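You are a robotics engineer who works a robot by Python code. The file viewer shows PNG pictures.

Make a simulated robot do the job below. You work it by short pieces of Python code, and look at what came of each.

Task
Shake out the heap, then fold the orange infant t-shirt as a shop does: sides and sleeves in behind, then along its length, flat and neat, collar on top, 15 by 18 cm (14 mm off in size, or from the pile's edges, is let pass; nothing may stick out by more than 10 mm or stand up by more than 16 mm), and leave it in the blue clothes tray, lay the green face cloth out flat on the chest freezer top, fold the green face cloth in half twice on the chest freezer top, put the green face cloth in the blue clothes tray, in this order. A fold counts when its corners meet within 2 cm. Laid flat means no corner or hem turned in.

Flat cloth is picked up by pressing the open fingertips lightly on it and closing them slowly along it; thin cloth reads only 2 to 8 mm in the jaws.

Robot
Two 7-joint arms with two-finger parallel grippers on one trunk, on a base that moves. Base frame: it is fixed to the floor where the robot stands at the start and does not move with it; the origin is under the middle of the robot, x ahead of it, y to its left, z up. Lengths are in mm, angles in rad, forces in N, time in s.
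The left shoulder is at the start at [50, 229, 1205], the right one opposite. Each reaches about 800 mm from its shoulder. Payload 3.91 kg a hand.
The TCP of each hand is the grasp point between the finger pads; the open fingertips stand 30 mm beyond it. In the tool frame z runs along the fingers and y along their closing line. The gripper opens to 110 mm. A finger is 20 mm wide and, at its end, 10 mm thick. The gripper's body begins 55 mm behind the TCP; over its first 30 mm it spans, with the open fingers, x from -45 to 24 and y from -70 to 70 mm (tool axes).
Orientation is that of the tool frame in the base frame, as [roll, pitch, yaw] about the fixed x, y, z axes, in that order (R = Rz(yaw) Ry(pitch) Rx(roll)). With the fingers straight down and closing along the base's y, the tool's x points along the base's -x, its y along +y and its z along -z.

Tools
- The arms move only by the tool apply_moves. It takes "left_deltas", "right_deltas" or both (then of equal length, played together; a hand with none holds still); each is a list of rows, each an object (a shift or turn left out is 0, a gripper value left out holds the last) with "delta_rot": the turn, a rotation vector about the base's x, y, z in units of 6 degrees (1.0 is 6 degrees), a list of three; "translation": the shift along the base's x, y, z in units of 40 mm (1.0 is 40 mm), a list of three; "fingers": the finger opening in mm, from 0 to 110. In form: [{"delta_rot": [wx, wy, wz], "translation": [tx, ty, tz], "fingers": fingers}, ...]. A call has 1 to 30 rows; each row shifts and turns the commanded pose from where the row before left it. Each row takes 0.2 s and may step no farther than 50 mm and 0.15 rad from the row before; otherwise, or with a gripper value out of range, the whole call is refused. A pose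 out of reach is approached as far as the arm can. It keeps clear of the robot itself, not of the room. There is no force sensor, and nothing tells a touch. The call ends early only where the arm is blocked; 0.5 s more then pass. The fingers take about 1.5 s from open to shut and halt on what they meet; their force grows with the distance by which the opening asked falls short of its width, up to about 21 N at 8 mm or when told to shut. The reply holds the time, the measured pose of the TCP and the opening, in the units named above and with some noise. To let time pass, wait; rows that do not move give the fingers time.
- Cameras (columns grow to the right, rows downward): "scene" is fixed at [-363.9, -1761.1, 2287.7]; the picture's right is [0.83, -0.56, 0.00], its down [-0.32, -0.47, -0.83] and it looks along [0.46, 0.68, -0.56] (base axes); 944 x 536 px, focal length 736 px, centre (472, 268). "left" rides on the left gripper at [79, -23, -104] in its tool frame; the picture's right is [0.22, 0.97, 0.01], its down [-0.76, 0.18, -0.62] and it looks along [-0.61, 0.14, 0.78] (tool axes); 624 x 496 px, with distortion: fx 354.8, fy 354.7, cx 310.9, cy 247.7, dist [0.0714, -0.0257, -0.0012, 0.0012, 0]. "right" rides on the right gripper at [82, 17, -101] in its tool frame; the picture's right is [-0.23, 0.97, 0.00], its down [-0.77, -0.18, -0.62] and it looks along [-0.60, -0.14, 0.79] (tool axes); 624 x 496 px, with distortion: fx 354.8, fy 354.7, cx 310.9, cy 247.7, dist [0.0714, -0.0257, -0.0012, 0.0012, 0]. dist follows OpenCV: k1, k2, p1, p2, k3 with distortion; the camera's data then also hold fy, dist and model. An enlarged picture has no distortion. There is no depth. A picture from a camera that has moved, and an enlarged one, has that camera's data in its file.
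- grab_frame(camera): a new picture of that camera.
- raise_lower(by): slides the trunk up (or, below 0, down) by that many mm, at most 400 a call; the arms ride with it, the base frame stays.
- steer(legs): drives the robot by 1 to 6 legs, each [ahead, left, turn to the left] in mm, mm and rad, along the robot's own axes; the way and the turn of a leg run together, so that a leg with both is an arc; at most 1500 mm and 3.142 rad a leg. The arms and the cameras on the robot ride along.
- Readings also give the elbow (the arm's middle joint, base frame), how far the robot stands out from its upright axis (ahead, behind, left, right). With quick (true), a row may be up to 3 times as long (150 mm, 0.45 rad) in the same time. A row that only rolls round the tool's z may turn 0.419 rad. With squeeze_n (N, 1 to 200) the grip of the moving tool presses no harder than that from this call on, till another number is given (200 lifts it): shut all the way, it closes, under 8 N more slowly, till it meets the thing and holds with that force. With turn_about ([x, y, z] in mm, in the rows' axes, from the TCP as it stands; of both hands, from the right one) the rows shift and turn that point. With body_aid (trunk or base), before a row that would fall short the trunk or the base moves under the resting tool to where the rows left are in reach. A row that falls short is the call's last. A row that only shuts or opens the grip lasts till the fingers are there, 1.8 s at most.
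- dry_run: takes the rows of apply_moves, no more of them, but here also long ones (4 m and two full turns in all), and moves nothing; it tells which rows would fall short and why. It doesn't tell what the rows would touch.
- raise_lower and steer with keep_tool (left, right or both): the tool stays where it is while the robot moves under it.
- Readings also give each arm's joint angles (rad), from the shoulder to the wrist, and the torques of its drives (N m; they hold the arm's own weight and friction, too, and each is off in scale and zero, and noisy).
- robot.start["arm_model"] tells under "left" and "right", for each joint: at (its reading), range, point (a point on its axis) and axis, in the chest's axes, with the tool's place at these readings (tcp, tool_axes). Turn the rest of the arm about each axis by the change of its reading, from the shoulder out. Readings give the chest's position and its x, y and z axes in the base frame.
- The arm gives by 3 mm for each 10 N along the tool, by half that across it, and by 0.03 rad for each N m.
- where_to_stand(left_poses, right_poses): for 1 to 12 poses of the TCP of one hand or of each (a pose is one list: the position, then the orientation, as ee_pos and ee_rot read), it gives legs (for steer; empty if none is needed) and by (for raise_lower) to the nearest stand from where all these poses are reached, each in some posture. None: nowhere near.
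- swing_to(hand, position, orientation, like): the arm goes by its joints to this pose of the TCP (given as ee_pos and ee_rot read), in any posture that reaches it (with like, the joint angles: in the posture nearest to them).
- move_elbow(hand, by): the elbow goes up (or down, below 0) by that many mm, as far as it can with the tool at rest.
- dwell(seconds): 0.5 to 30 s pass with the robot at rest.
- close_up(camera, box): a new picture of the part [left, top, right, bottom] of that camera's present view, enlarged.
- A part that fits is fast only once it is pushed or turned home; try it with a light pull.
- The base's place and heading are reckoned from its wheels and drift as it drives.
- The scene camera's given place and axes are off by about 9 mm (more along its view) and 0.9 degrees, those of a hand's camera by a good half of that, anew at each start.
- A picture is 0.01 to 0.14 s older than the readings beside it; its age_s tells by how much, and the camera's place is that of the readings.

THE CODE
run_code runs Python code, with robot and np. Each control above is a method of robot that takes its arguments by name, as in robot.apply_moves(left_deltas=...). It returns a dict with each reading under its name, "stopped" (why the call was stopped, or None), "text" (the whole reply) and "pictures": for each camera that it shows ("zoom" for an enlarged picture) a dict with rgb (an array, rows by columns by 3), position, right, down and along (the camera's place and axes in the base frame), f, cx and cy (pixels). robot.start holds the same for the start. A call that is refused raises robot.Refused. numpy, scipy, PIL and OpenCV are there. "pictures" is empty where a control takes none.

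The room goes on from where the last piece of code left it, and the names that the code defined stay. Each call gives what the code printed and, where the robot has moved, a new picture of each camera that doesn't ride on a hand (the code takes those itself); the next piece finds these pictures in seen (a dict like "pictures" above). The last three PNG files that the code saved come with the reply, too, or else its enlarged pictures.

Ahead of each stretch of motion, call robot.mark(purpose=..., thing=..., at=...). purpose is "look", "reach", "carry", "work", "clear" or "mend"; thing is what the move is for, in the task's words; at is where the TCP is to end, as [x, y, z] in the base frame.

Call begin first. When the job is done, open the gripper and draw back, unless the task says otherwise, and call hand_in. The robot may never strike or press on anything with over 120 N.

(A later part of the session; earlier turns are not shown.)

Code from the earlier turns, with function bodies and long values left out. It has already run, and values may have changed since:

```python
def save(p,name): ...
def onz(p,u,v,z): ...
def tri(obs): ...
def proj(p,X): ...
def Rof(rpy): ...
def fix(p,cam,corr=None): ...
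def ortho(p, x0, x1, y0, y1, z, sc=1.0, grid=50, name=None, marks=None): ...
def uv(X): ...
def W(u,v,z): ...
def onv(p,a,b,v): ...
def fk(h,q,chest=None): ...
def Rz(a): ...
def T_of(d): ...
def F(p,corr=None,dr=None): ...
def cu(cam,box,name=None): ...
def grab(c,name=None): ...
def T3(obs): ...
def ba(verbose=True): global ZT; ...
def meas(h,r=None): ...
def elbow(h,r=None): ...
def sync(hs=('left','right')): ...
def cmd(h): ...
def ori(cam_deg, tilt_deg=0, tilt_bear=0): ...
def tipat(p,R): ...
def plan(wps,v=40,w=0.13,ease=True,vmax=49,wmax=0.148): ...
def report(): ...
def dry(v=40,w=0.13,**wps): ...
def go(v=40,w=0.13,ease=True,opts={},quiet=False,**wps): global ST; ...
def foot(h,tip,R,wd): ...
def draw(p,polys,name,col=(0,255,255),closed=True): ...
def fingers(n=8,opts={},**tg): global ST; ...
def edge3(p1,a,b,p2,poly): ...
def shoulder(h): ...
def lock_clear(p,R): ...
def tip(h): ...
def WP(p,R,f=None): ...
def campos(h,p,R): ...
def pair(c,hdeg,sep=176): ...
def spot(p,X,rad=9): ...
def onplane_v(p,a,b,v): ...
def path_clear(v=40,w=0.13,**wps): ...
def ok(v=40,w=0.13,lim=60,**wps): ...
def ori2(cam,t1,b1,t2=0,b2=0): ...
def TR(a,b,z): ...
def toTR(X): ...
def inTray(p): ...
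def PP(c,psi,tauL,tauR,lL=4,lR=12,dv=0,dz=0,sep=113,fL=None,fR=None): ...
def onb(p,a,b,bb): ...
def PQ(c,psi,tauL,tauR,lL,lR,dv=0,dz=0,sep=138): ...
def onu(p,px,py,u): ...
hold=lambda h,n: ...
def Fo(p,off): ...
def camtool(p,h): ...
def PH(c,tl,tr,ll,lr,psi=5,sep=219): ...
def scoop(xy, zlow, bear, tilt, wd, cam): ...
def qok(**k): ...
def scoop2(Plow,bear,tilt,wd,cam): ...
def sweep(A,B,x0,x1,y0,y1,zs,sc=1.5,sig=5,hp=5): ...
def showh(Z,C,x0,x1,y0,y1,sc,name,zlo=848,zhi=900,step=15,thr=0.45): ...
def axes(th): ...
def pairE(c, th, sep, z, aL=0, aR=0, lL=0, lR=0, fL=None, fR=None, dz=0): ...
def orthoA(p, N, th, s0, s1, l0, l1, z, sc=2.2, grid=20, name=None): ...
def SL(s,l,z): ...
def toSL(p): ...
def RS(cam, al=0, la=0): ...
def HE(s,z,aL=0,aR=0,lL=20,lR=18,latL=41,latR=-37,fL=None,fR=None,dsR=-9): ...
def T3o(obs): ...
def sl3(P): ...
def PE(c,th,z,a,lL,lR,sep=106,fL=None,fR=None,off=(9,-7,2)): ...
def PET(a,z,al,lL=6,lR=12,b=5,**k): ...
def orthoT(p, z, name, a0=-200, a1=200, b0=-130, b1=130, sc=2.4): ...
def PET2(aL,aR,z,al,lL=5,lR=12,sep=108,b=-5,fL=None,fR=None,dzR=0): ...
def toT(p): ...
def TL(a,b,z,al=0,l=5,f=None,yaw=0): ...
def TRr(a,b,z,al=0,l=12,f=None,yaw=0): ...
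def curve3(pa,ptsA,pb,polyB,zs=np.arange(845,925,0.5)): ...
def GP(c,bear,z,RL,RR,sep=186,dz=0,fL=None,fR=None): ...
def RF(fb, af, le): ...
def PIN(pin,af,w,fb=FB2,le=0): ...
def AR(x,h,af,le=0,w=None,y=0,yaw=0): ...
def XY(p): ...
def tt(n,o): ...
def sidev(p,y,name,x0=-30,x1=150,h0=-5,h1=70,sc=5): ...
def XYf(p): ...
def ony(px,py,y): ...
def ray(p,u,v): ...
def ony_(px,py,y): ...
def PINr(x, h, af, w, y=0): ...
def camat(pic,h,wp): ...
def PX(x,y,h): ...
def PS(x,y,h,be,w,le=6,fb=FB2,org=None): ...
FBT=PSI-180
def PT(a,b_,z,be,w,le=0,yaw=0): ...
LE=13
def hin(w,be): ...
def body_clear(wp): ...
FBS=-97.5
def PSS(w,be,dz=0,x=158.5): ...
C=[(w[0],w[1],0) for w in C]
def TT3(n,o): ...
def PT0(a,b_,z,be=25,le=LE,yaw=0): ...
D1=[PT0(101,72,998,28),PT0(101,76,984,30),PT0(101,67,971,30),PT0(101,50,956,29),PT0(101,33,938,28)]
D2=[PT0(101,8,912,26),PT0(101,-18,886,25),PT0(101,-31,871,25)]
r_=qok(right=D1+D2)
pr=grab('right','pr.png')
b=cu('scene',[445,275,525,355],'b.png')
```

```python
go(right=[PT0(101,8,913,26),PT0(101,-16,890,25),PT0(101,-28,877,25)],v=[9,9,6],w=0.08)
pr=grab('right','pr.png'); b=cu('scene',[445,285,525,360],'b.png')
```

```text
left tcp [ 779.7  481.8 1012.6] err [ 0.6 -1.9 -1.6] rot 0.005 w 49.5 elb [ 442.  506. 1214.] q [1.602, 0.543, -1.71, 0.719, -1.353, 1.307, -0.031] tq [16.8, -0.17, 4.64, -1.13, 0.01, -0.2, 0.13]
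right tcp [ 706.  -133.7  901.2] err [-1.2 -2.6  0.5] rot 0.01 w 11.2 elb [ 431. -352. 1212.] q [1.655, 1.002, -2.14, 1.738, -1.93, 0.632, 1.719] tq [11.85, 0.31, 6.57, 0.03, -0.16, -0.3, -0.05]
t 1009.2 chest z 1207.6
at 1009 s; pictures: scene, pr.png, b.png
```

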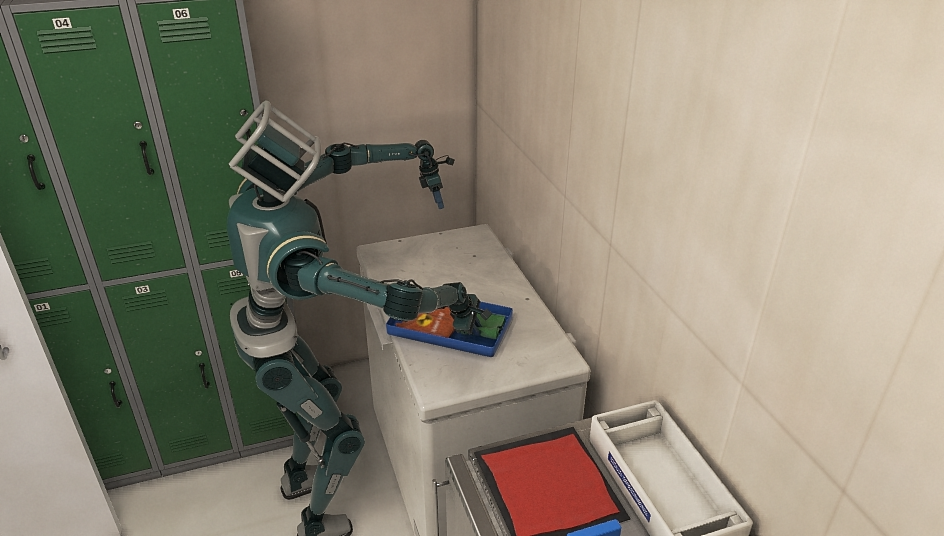

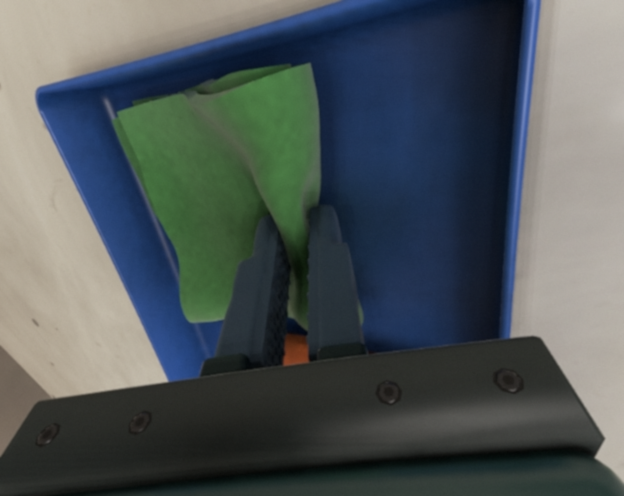

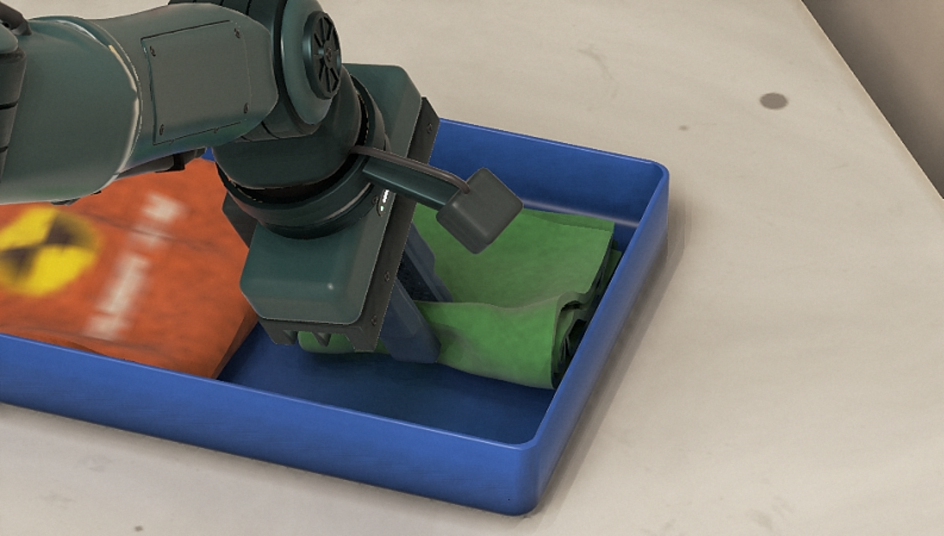

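```python
z2=cu('right',[100,45,330,160],'z2.png'); z4=cu('right',[105,80,185,140],'z4.png'); z3=cu('scene',[484,307,514,343],'z3.png')
def TQ(p): return np.r_[np.round(toTR(p),1)[:2],round(p[2],1)]
print('L4',TQ(onz(F(pr),118,112,879)),'spine side',TQ(onz(F(pr),186,320,880)),'L1?',TQ(onz(F(pr),133,101,860)),'spine corner',TQ(onz(F(pr),310,64,885)))
```

```text
L4 [161.3  47.9 879. ] spine side [ 39.7  57.1 880. ] L1? [165.3  59.9 860. ] spine corner [164.3 -59.5 885. ]
at 1009 s; pictures: z2.png, z4.png, z3.png
```

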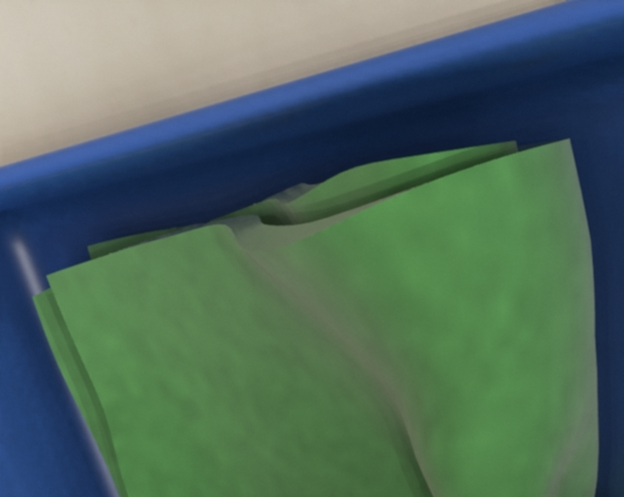

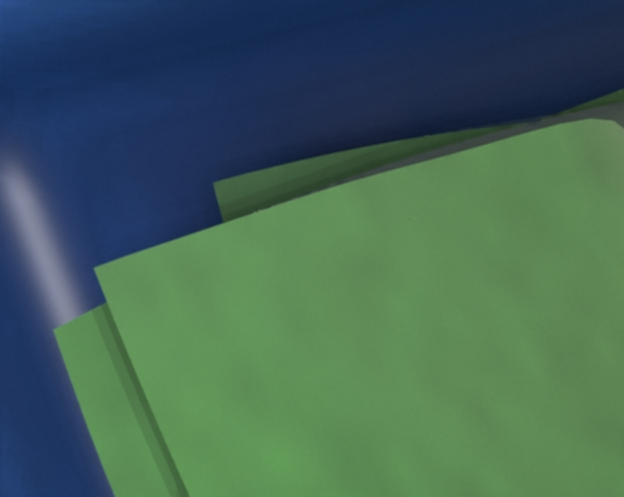

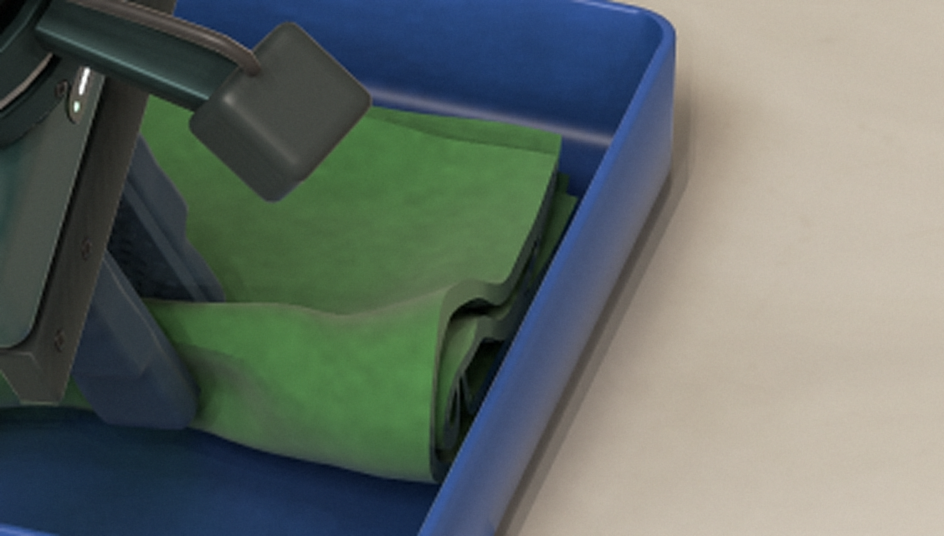

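```python
def PTz(w,be,dz=0,b_=-31): return PT(101,b_,852+hin(w,be)+dz,be,w,LE)
set_=PT0(101,-31,852+hin(13,25)+4.5)
Rl=[(set_[0],set_[1],12),PTz(22,22,3),PTz(32,18,2.5),PTz(44,14,3.5)]
up=[PT(101,-30,852+hin(44,14)+30,13,46,LE-2),PT(104,0,960,8,50,6),PT(112,40,1000,0,56,4)]
r_=qok(right=[set_]+Rl+up); print(r_,[body_clear((w[0],w[1],max(13,w[2]))) for w in [set_]+Rl+up[:1]])
if r_[0]:
    go(right=[set_],v=4,quiet=True)
    robot.mark(purpose='clear',thing='green face cloth',at=W(*up[-1][0]).tolist())
    go(right=Rl,v=[1,1.8,2,2.2],ease=False)
pr=grab('right','pr.png'); b=cu('scene',[445,285,525,360],'b.png')
```

```text
(True, 'locker clearance 999; 8 rows: every row is in reach ') [(21, 62, 37, 27), (21, 62, 37, 27), (24, 62, 39, 27), (17, 62, 44, 28), (8, 62, 49, 30), (23, 66, 71, 58)]
left tcp [ 779.8  482.  1012.5] err [ 0.7 -1.7 -1.7] rot 0.005 w 49.5 elb [ 442.  506. 1214.] q [1.602, 0.543, -1.71, 0.719, -1.353, 1.307, -0.031] tq [16.75, 0.05, 4.48, -0.98, 0.04, -0.22, 0.13]
right tcp [ 698.4 -144.2  896.6] err [-0.7 -2.8  0.2] rot 0.007 w 44.2 elb [ 446. -338. 1219.] q [1.686, 0.934, -2.157, 1.7, -1.845, 0.824, 1.67] tq [12.1, 0.32, 5.88, -0.17, -0.2, -0.12, -0.14]
t 1011.4 chest z 1207.6
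at 1011 s; pictures: scene, pr.png, b.png
```

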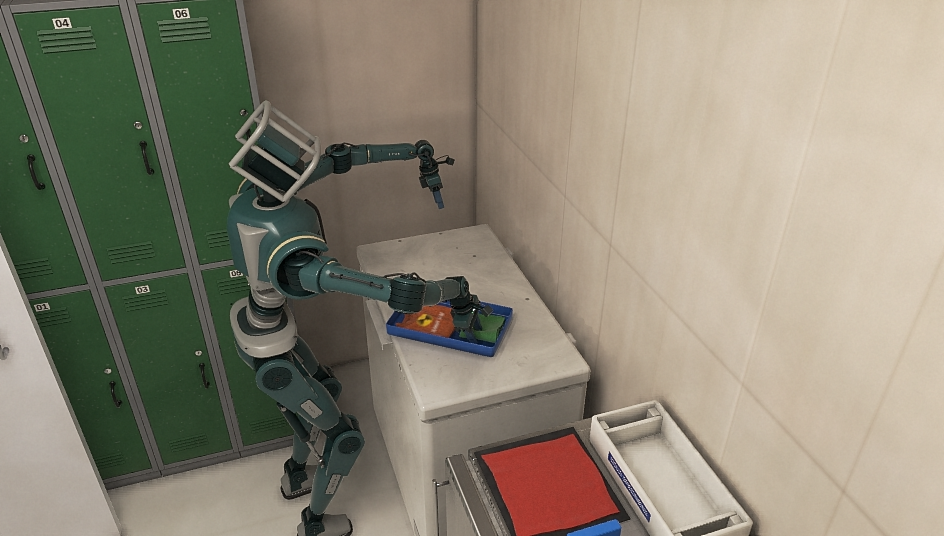

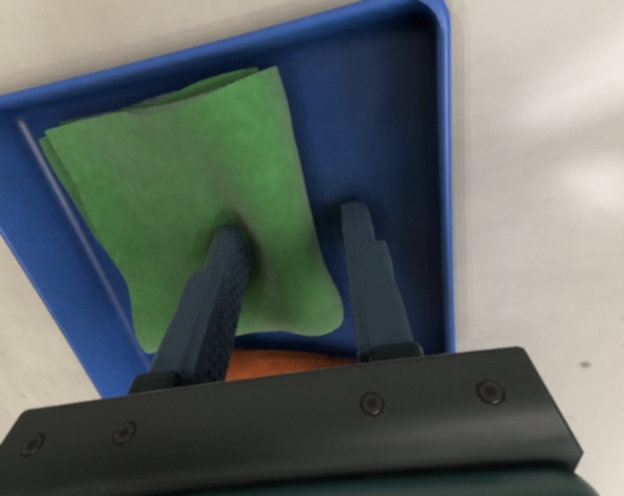

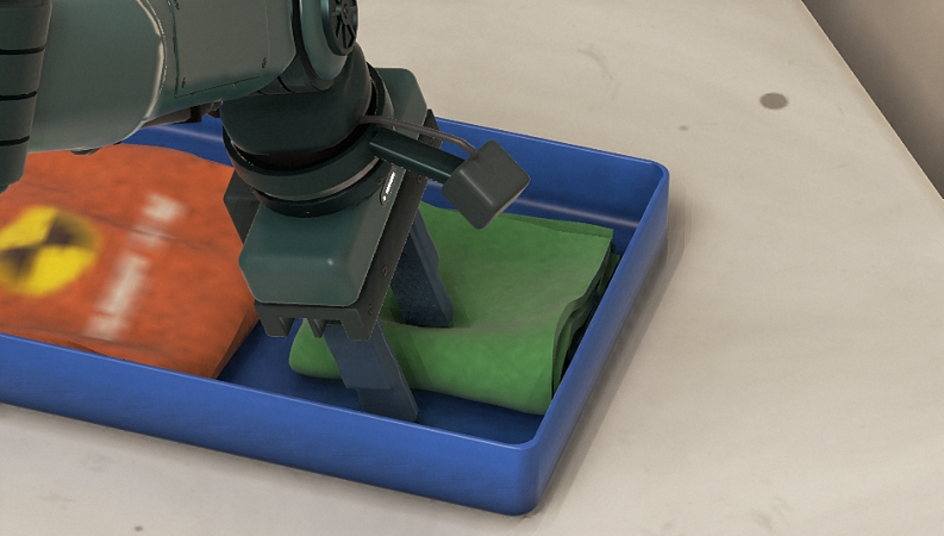

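```python
up=[PT(101,-30,852+hin(44,14)+32,13,46,LE-2),PT(108,20,960,5,52,8),PT(122,85,1005,-4,60,6)]
r_=qok(right=up); print(r_)
if r_[0]:
    robot.mark(purpose='clear',thing='green face cloth',at=W(*up[-1][0]).tolist())
    go(right=up,v=[12,24,26],w=0.1)
pr=grab('right','pr.png'); b=cu('scene',[380,270,530,370],'b.png')
```

```text
(True, 'locker clearance 999; 6 rows: every row is in reach ')
left tcp [ 779.8  481.9 1012.4] err [ 0.7 -1.8 -1.8] rot 0.005 w 49.5 elb [ 442.  506. 1214.] q [1.6, 0.543, -1.71, 0.716, -1.353, 1.306, -0.033] tq [16.81, -0.25, 4.41, -0.75, -0.01, -0.18, 0.1]
right tcp [ 789.6  -68.5 1037. ] err [-0.6 -3.8  0.1] rot 0.01 w 60.3 elb [ 522. -195. 1264.] q [1.792, 0.4, -2.0, 0.956, -1.325, 1.443, 1.265] tq [16.08, -0.45, 5.43, -2.28, -0.06, -0.12, -0.16]
t 1014.6 chest z 1208.3
at 1015 s; pictures: scene, pr.png, b.png
```

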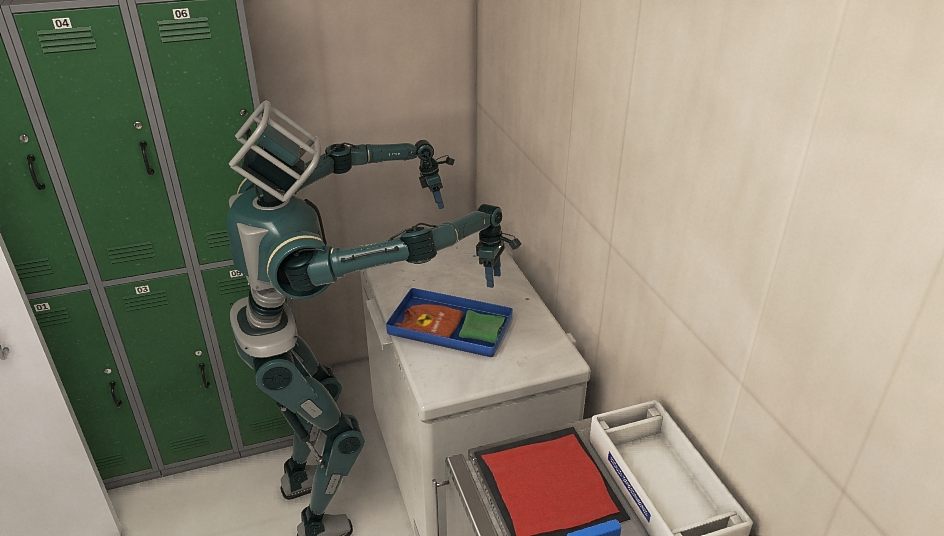

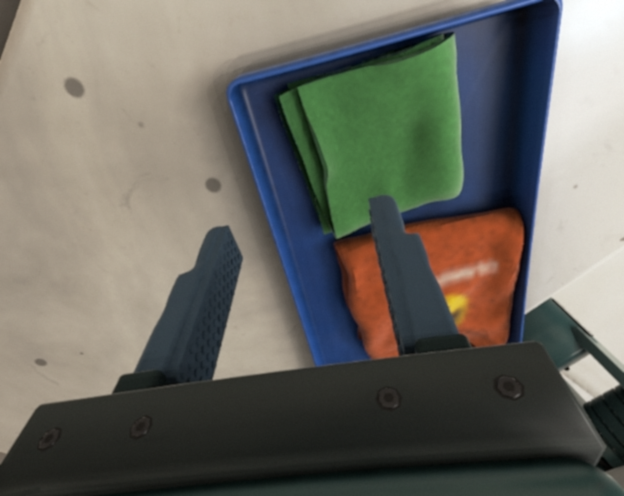

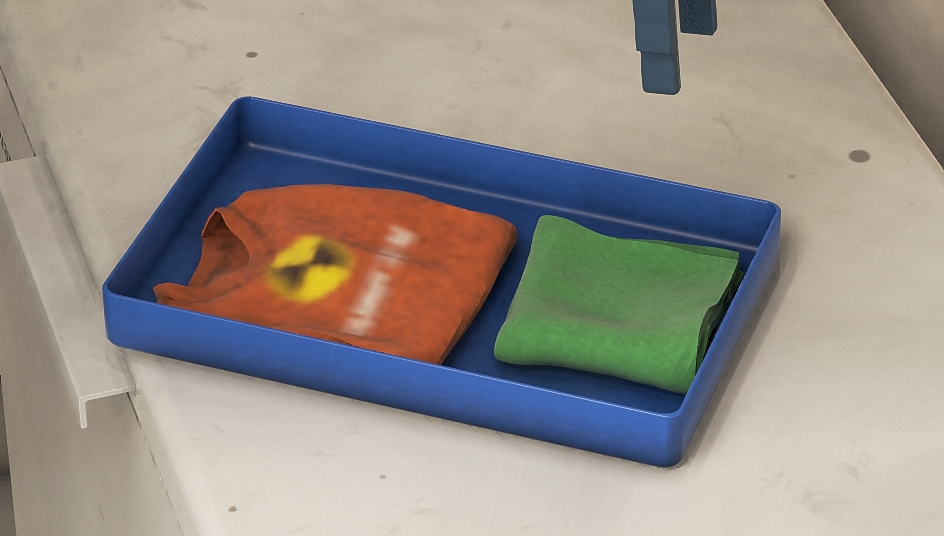

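```python
z4=cu('right',[262,65,342,129],'z4.png'); z3=cu('scene',[490,305,512,331],'z3.png'); z2=cu('right',[260,20,490,250],'z2.png')
print(TQ(F(pr)['position']))
```

```text
[ 197.2   34.9 1144.2]
at 1015 s; pictures: z4.png, z3.png, z2.png
```

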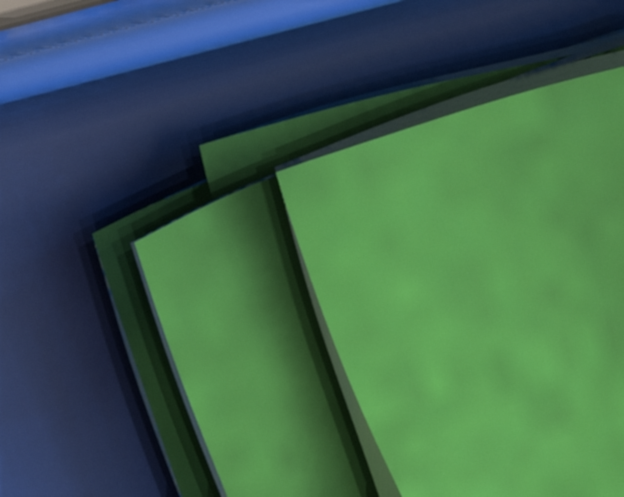

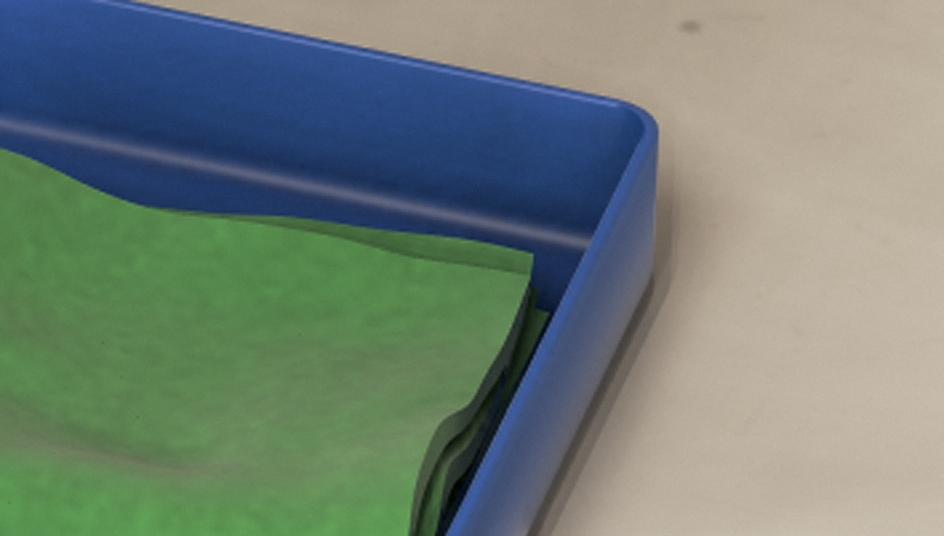

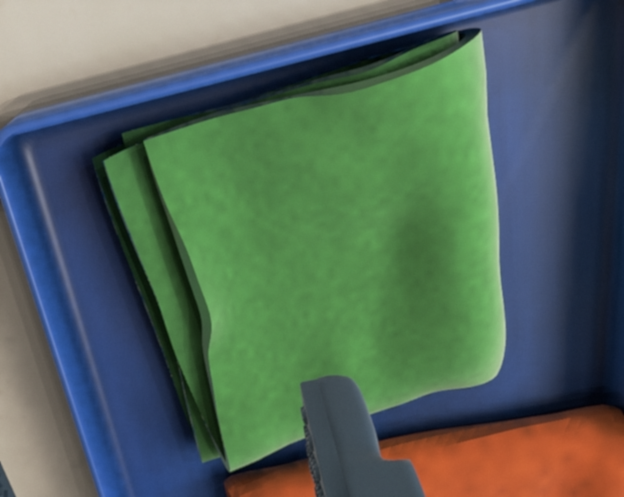

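```python
obs={'L1':((200,144),(549,313)),'L2':((93,235),(534,288)),'L3':((137,243),(533,254)),'L4':((276,171),(531,274))}
Pz={}; Pt={}
for (k,(a_,s_)),z_ in zip(obs.items(),(860,866,872,878)):
    Pz[k]=onz(F(z4),*a_,z_); p_,r_=T3o([('r',z4,*a_),('s',z3,*s_)]); Pt[k]=p_; print(k,TQ(Pz[k]),'tri',TQ(p_),r_)
ks=list(obs)
for i in range(4):
    for j in range(i): print(ks[j],ks[i],'xy',round(np.linalg.norm((Pz[ks[i]]-Pz[ks[j]])[:2]),1),'3d',round(np.linalg.norm(Pz[ks[i]]-Pz[ks[j]]),1),'| tri xy',round(np.linalg.norm((Pt[ks[i]]-Pt[ks[j]])[:2]),1),'3d',round(np.linalg.norm(Pt[ks[i]]-Pt[ks[j]]),1))
print('spine-end corners',TQ(onz(F(z2),203,461,862)),TQ(onz(F(z2),230,471,878)))
zs=cu('scene',[385,280,475,348],'zs.png')
_=orthoT(F(pr),872,'ot.png',a0=-180,a1=190,b0=-125,b1=110,sc=2.2)
```

```text
L1 [167.2  50.7 860. ] tri [161.5  49.5 872.3] [2.4, 2.4]
L2 [162.6  62.  866. ] tri [155.4  61.1 868.5] [1.9, 1.9]
L3 [161.8  57.7 872. ] tri [155.8  56.3 880.5] [2.4, 2.4]
L4 [165.5  43.8 878. ] tri [159.4  42.9 886.2] [2.4, 2.4]
L1 L2 xy 12.2 3d 13.6 | tri xy 13.1 3d 13.7
L1 L3 xy 8.8 3d 14.9 | tri xy 8.9 3d 12.1
L2 L3 xy 4.3 3d 7.4 | tri xy 4.8 3d 12.9
L1 L4 xy 7.1 3d 19.4 | tri xy 6.9 3d 15.5
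L2 L4 xy 18.4 3d 22.0 | tri xy 18.7 3d 25.7
L3 L4 xy 14.4 3d 15.6 | tri xy 13.9 3d 15.1
spine-end corners [ 40.6  49.7 862. ] [ 42.6  39.5 878. ]
at 1015 s; pictures: zs.png, ot.png
```

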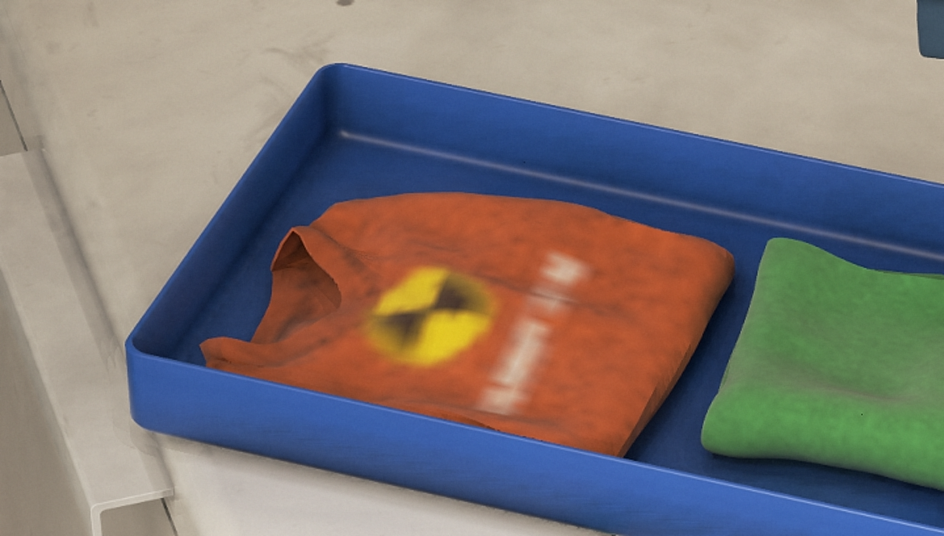

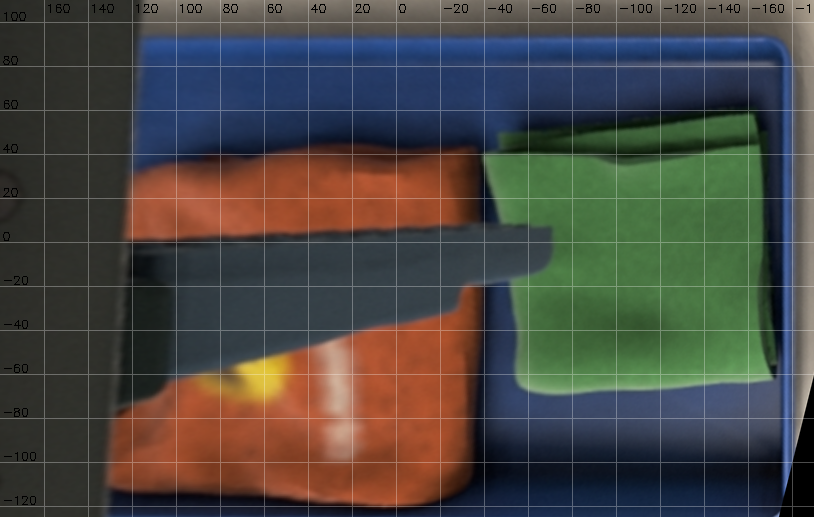

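```python
z4A=z4; z2A=z2; prB=pr
def PV(a,b_,z,w=0,be=0,le=2): return WP(TR(a,b_,z),RF(FBT,-be,le),w)
N1=[PV(122,40,945,24,0,4),PV(122,16,897,2)]
r_=qok(right=N1); print(r_)
if r_[0]:
    robot.mark(purpose='mend',thing='green face cloth',at=W(*PV(122,24,876)[0]).tolist())
    go(right=N1,v=[18,14])
pr=grab('right','pr.png'); z3=cu('scene',[470,300,515,345],'z3.png')
```

```text
(True, 'locker clearance 999; 4 rows: every row is in reach ')
left tcp [ 779.9  481.8 1012.3] err [ 0.8 -1.8 -1.9] rot 0.005 w 49.5 elb [ 442.  506. 1213.] q [1.604, 0.543, -1.71, 0.717, -1.353, 1.309, -0.033] tq [16.44, -0.07, 4.46, -1.07, 0.01, -0.21, 0.11]
right tcp [ 765.9 -101.7  927.2] err [-0.6 -3.3  0.2] rot 0.004 w 0.0 elb [ 513. -237. 1217.] q [1.641, 0.545, -2.046, 1.093, -1.335, 1.201, 1.26] tq [15.49, 0.37, 5.53, -1.34, -0.11, -0.23, -0.07]
t 1016.7 chest z 1206.9
at 1017 s; pictures: scene, pr.png, z3.png
```

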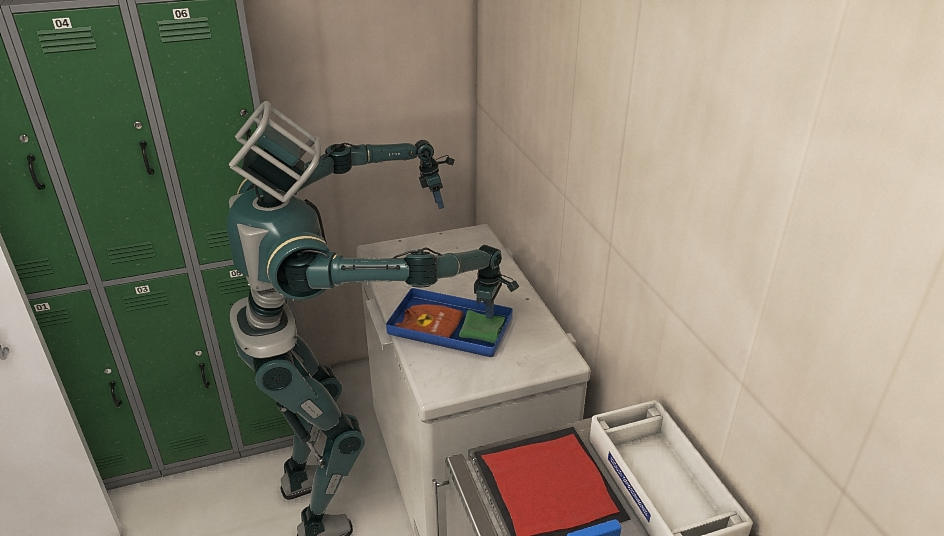

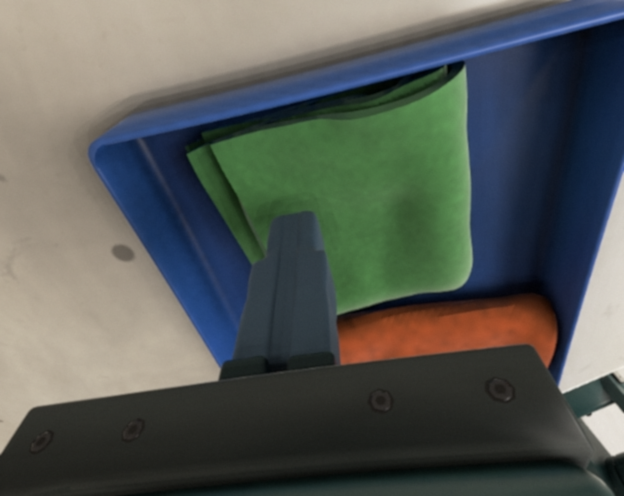

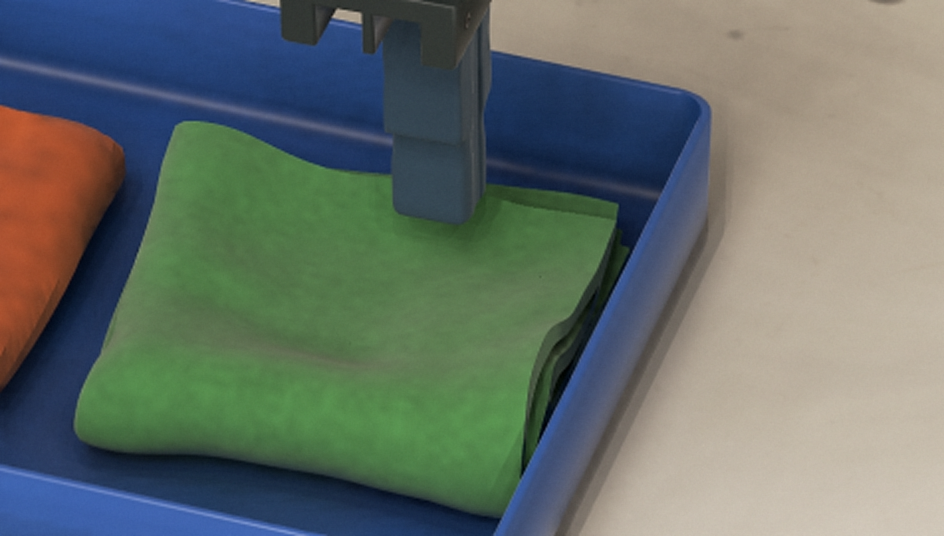

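```python
z4=cu('right',[170,110,250,174],'z4.png')
print(TQ(F(pr)['position']))
print('tip scene',TQ(onz(F(z3),432,221,895)))
```

```text
[ 206.4  -14.2 1026.8]
tip scene [120.   15.1 895. ]
at 1017 s; pictures: z4.png
```

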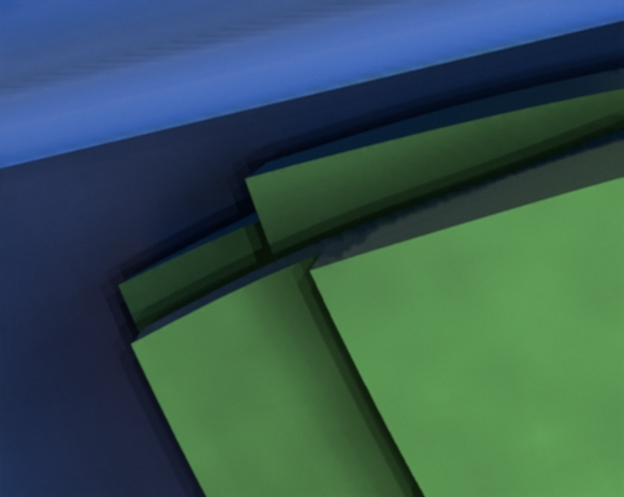

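```python
o2={'L1':((93,235),(120,286)),'L2':((200,144),(247,178)),'L3':((137,243),(133,344)),'L4':((276,171),(311,270))}
Pq={}
for k,(a_,c_) in o2.items():
    p_,r_=T3([(z4A,*a_),(z4,*c_)]); Pq[k]=p_; print(k,TQ(p_),r_)
print('rim corner',TQ(T3([(prB,231,88),(pr,91,150)])[0]),'spot',T3([(prB,213,185),(pr,123,253)]))
print('spine corner',TQ(T3([(prB,455,33),(pr,465,63)])[0]),'inner',TQ(T3([(prB,444,34),(pr,446,67)])[0]))
z2=cu('right',[180,45,480,200],'z2.png')
```

```text
L1 [160.5  62.3 857.9] [1.2, 1.2]
L2 [166.3  50.1 862.4] [1.2, 1.2]
L3 [160.6  57.4 870.5] [1.1, 1.1]
L4 [164.2  43.3 876.2] [1.2, 1.2]
rim corner [174.9  85.4 888.3] spot (array([825.1,   6.5, 847. ]), [1.2, 1.2])
spine corner [171.9 -60.7 879.5] inner [173.3 -52.9 883.5]
at 1017 s; pictures: z2.png
```

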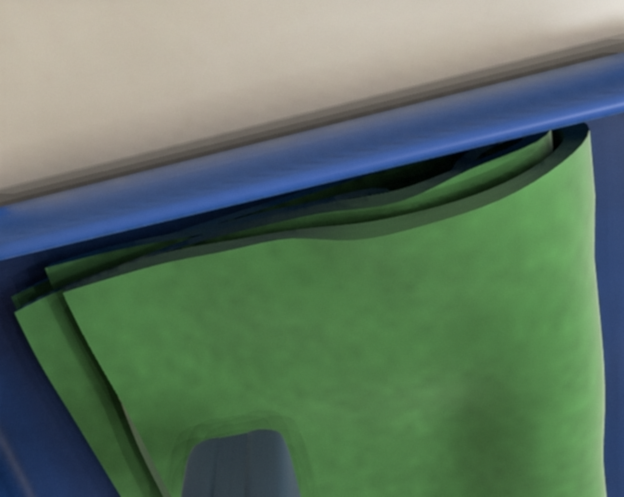

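```python
def corn(pic,pts_):
    for k,px in pts_.items(): print(k,TQ(onz(F(pic),*px,Pq[k][2])))
go(right=[PV(123,14,877),PV(123,20,877)],v=[8,2],ease=False)
pr=grab('right','pr.png')
uv=proj(F(pr),np.array(list(Pq.values()))); c0=uv.mean(0); print(uv.round())
z4=cu('right',[int(c0[0]-45),int(c0[1]-36),int(c0[0]+45),int(c0[1]+36)],'z4.png'); print(proj(F(z4),np.array(list(Pq.values()))).round())
z3=cu('scene',[470,300,515,345],'z3.png')
```

```text
left tcp [ 779.8  481.6 1012.4] err [ 0.7 -2.1 -1.8] rot 0.005 w 49.5 elb [ 442.  506. 1213.] q [1.604, 0.543, -1.71, 0.717, -1.353, 1.309, -0.033] tq [16.88, -0.15, 4.62, -1.01, 0.02, -0.19, 0.11]
right tcp [769.3 -99.6 907.6] err [-0.4 -3.8  0.6] rot 0.004 w 0.0 elb [ 516. -229. 1204.] q [1.595, 0.517, -2.044, 1.038, -1.339, 1.175, 1.244] tq [15.22, -0.31, 5.69, -1.78, 0.04, -0.08, -0.16]
t 1018.3 chest z 1206.9
[[177. 163.]
 [194. 148.]
 [178. 173.]
 [203. 163.]]
[[234. 262.]
 [354. 161.]
 [242. 328.]
 [414. 261.]]
at 1018 s; pictures: scene, pr.png, z4.png, z3.png
```

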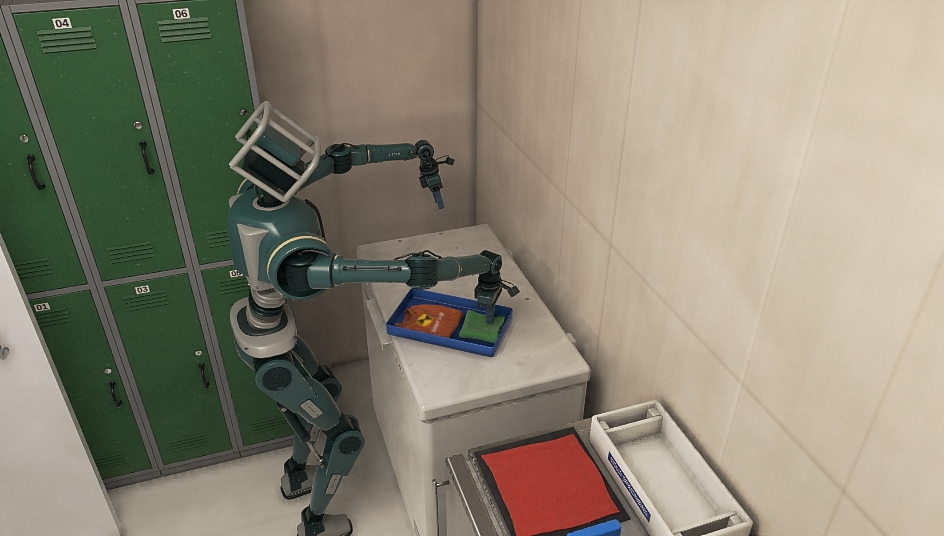

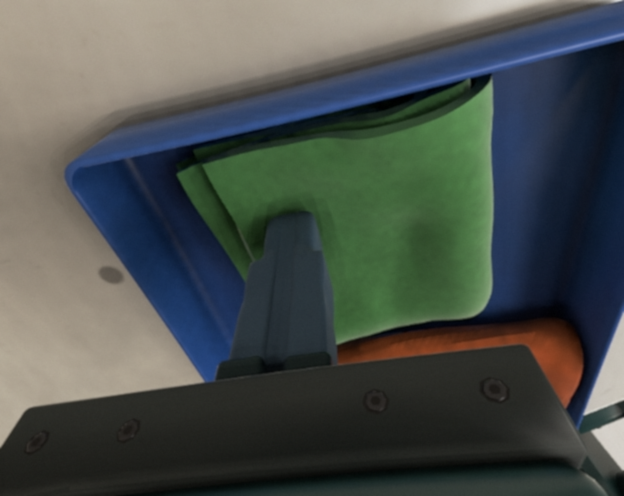

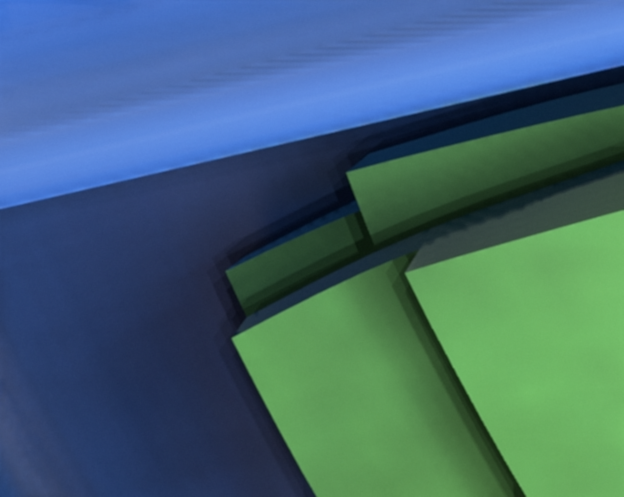

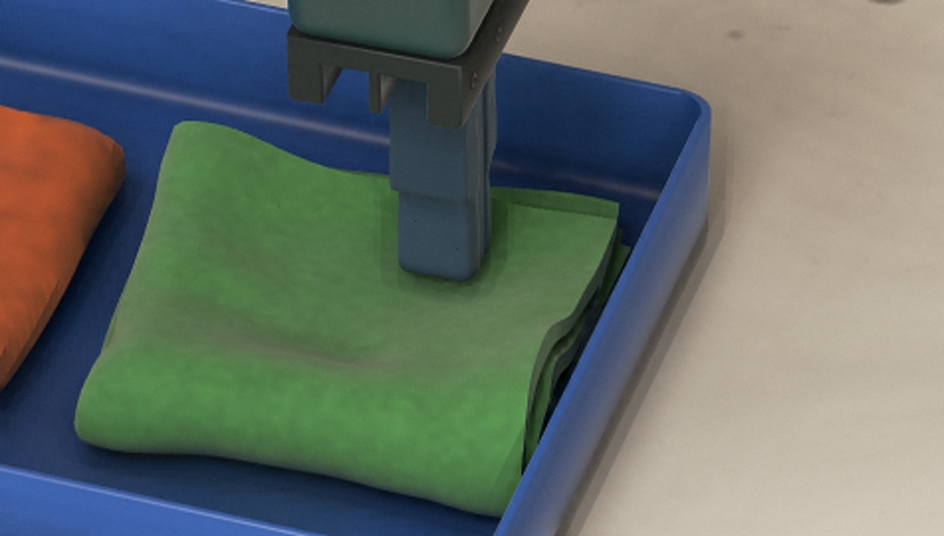

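```python
def look4():
    global pr,z4,z3
    pr=grab('right')
    uv=proj(F(pr),np.array(list(Pq.values()))); c0=uv.mean(0)
    z4=cu('right',[int(c0[0]-50),int(c0[1]-36),int(c0[0]+40),int(c0[1]+36)],'z4.png'); print(proj(F(z4),np.array(list(Pq.values()))).round().tolist())
    z3=cu('scene',[470,300,515,345],'z3.png')
go(right=[PV(123,20,873.3),PV(123,26,873.3)],v=[3,2],ease=False)
look4()
```

```text
left tcp [ 779.8  481.7 1012.3] err [ 0.8 -2.  -1.9] rot 0.005 w 49.5 elb [ 442.  506. 1213.] q [1.604, 0.543, -1.71, 0.717, -1.353, 1.309, -0.033] tq [16.89, -0.02, 4.44, -1.01, 0.06, -0.19, 0.09]
right tcp [773.2 -94.6 903.6] err [-0.2 -3.5  0.3] rot 0.003 w 0.0 elb [ 519. -222. 1200.] q [1.58, 0.49, -2.039, 1.002, -1.333, 1.176, 1.234] tq [15.17, -0.08, 5.36, -1.57, 0.02, -0.18, -0.11]
t 1019.5 chest z 1206.9
[[262.0, 258.0], [390.0, 154.0], [276.0, 325.0], [458.0, 257.0]]
at 1020 s; pictures: scene, z4.png, z3.png
```

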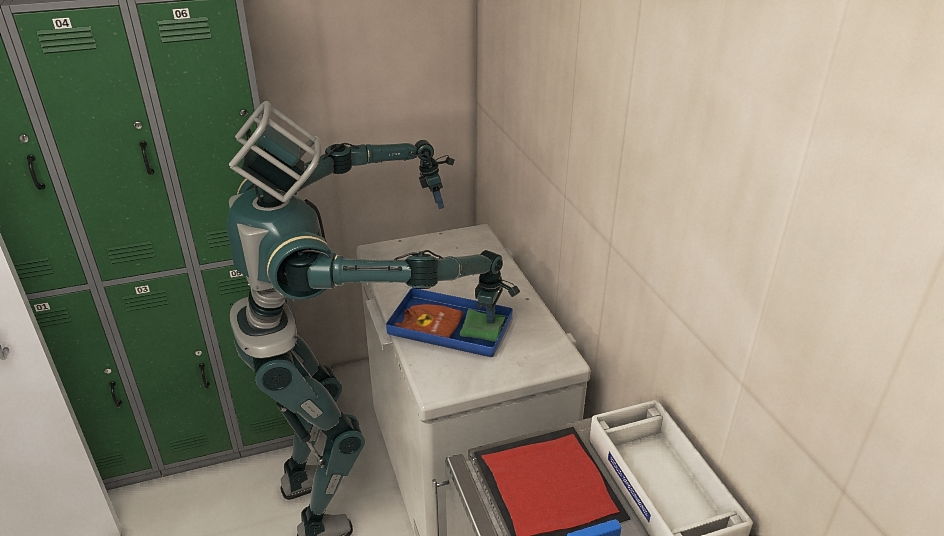

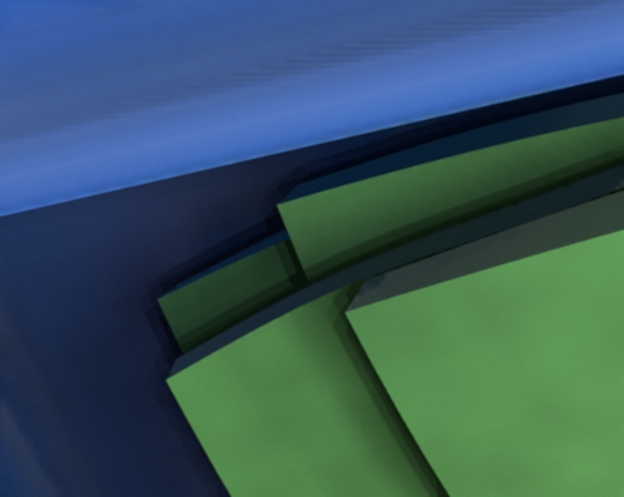

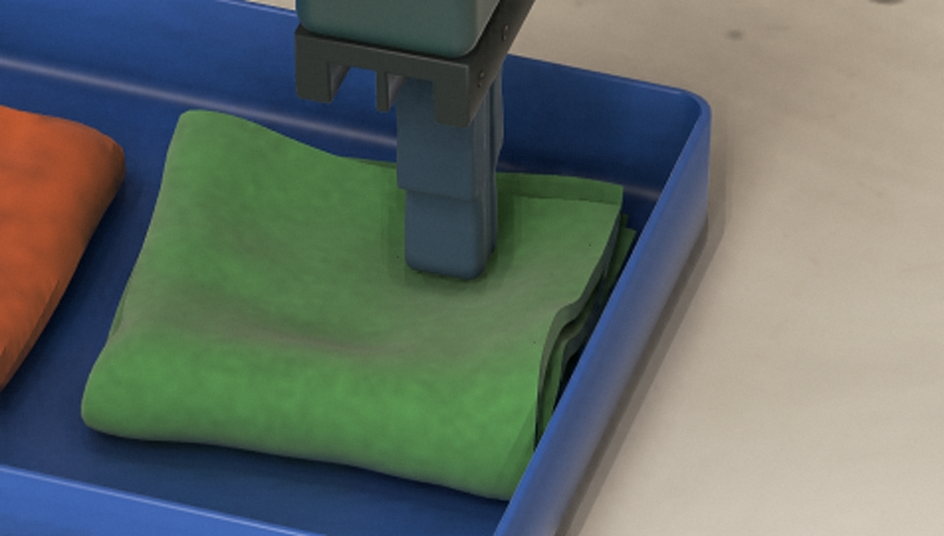

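```python
robot.mark(purpose='mend',thing='green face cloth',at=W(*PV(123,52,873.5)[0]).tolist())
go(right=[PV(123,47,873.5)],v=3,ease=False)
for k in Pq: Pq[k]=Pq[k]+(TR(0,24,0)-TR(0,0,0))
look4(); save(pr,'pr.png')
```

```text
left tcp [ 779.8  481.7 1012.3] err [ 0.8 -2.  -1.9] rot 0.005 w 49.5 elb [ 442.  506. 1213.] q [1.604, 0.543, -1.71, 0.717, -1.353, 1.309, -0.033] tq [16.91, -0.14, 4.41, -0.95, 0.03, -0.19, 0.06]
right tcp [785.7 -78.2 904.3] err [-0.8 -3.5  0.8] rot 0.003 w 0.0 elb [ 526. -199. 1194.] q [1.557, 0.417, -2.021, 0.894, -1.316, 1.199, 1.204] tq [15.8, -0.1, 5.04, -1.63, -0.01, -0.25, -0.11]
t 1021.4 chest z 1206.9
[[266.0, 258.0], [390.0, 155.0], [276.0, 326.0], [453.0, 257.0]]
at 1021 s; pictures: scene, z4.png, z3.png, pr.png
```

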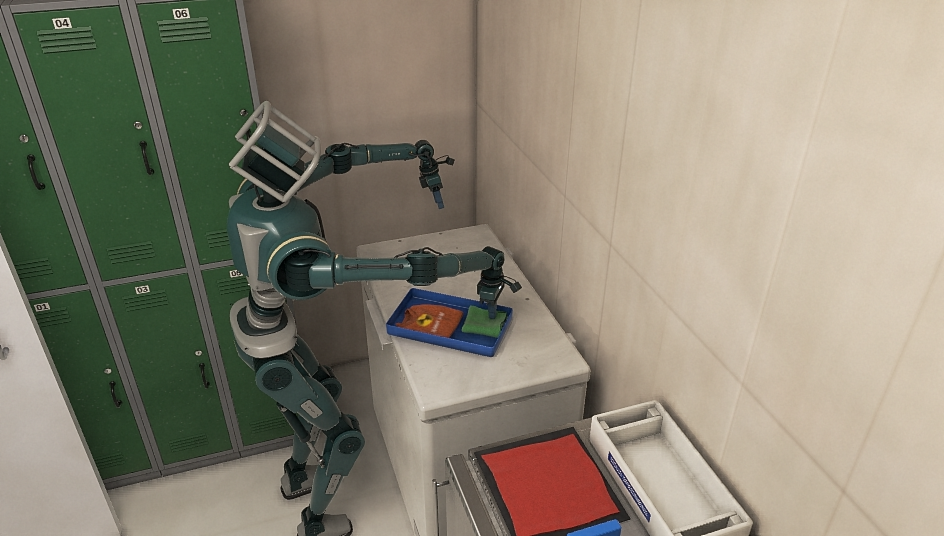

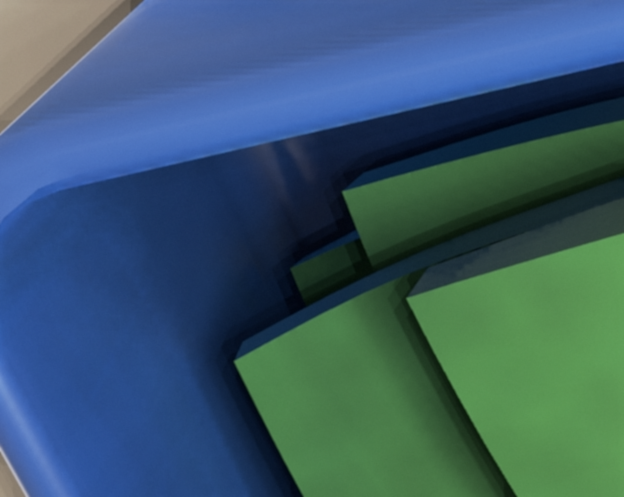

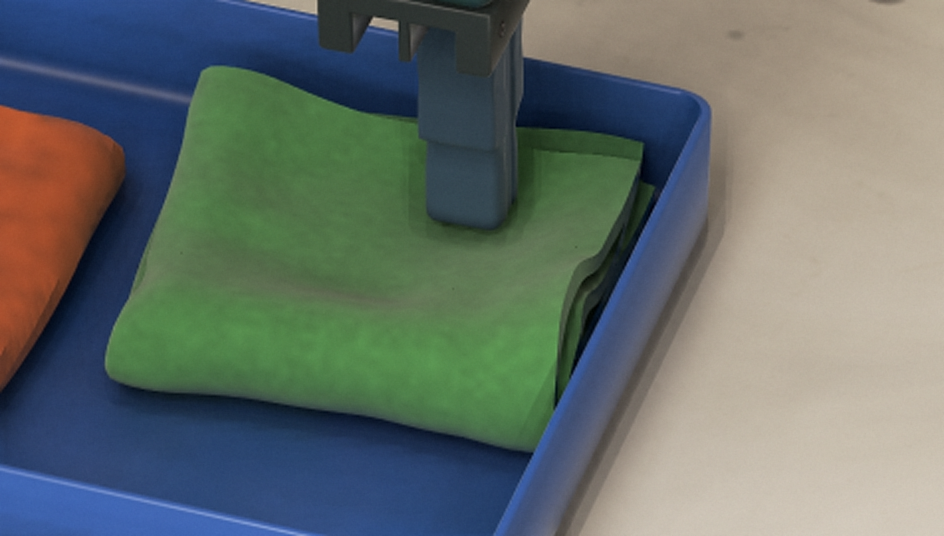

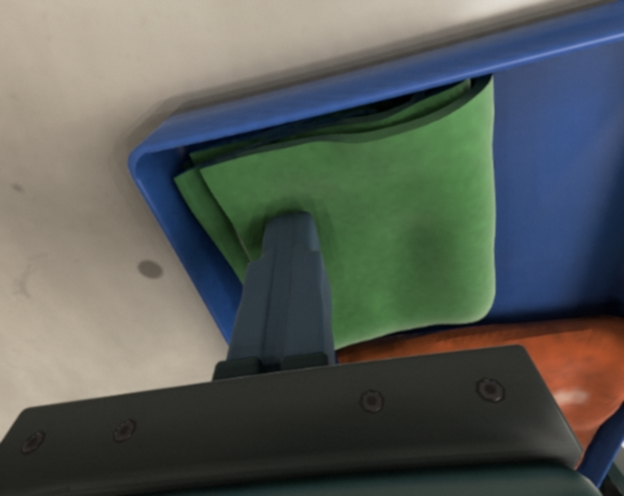

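```python
corn(z4,{'L1':(290,269),'L2':(342,191),'L3':(235,362),'L4':(407,297)})
go(right=[PV(123,52,873.5)],v=2,ease=False)
look4(); save(pr,'pr.png')
```

```text
L1 [159.5  85.2 857.9]
L2 [164.9  77.8 862.4]
L3 [158.9  84.8 870.5]
L4 [162.6  70.7 876.2]
left tcp [ 779.8  481.7 1012.3] err [ 0.8 -2.  -1.9] rot 0.005 w 49.5 elb [ 442.  506. 1213.] q [1.604, 0.543, -1.71, 0.717, -1.353, 1.309, -0.033] tq [16.76, -0.08, 4.56, -1.13, 0.07, -0.19, 0.08]
right tcp [788.8 -74.3 904.2] err [-0.8 -3.6  0.7] rot 0.003 w 0.0 elb [ 527. -194. 1192.] q [1.55, 0.396, -2.016, 0.862, -1.312, 1.204, 1.196] tq [15.94, -0.21, 4.99, -1.63, 0.0, -0.27, -0.08]
t 1022.3 chest z 1206.9
[[264.0, 264.0], [393.0, 159.0], [280.0, 330.0], [463.0, 260.0]]
at 1022 s; pictures: scene, z4.png, z3.png, pr.png
```

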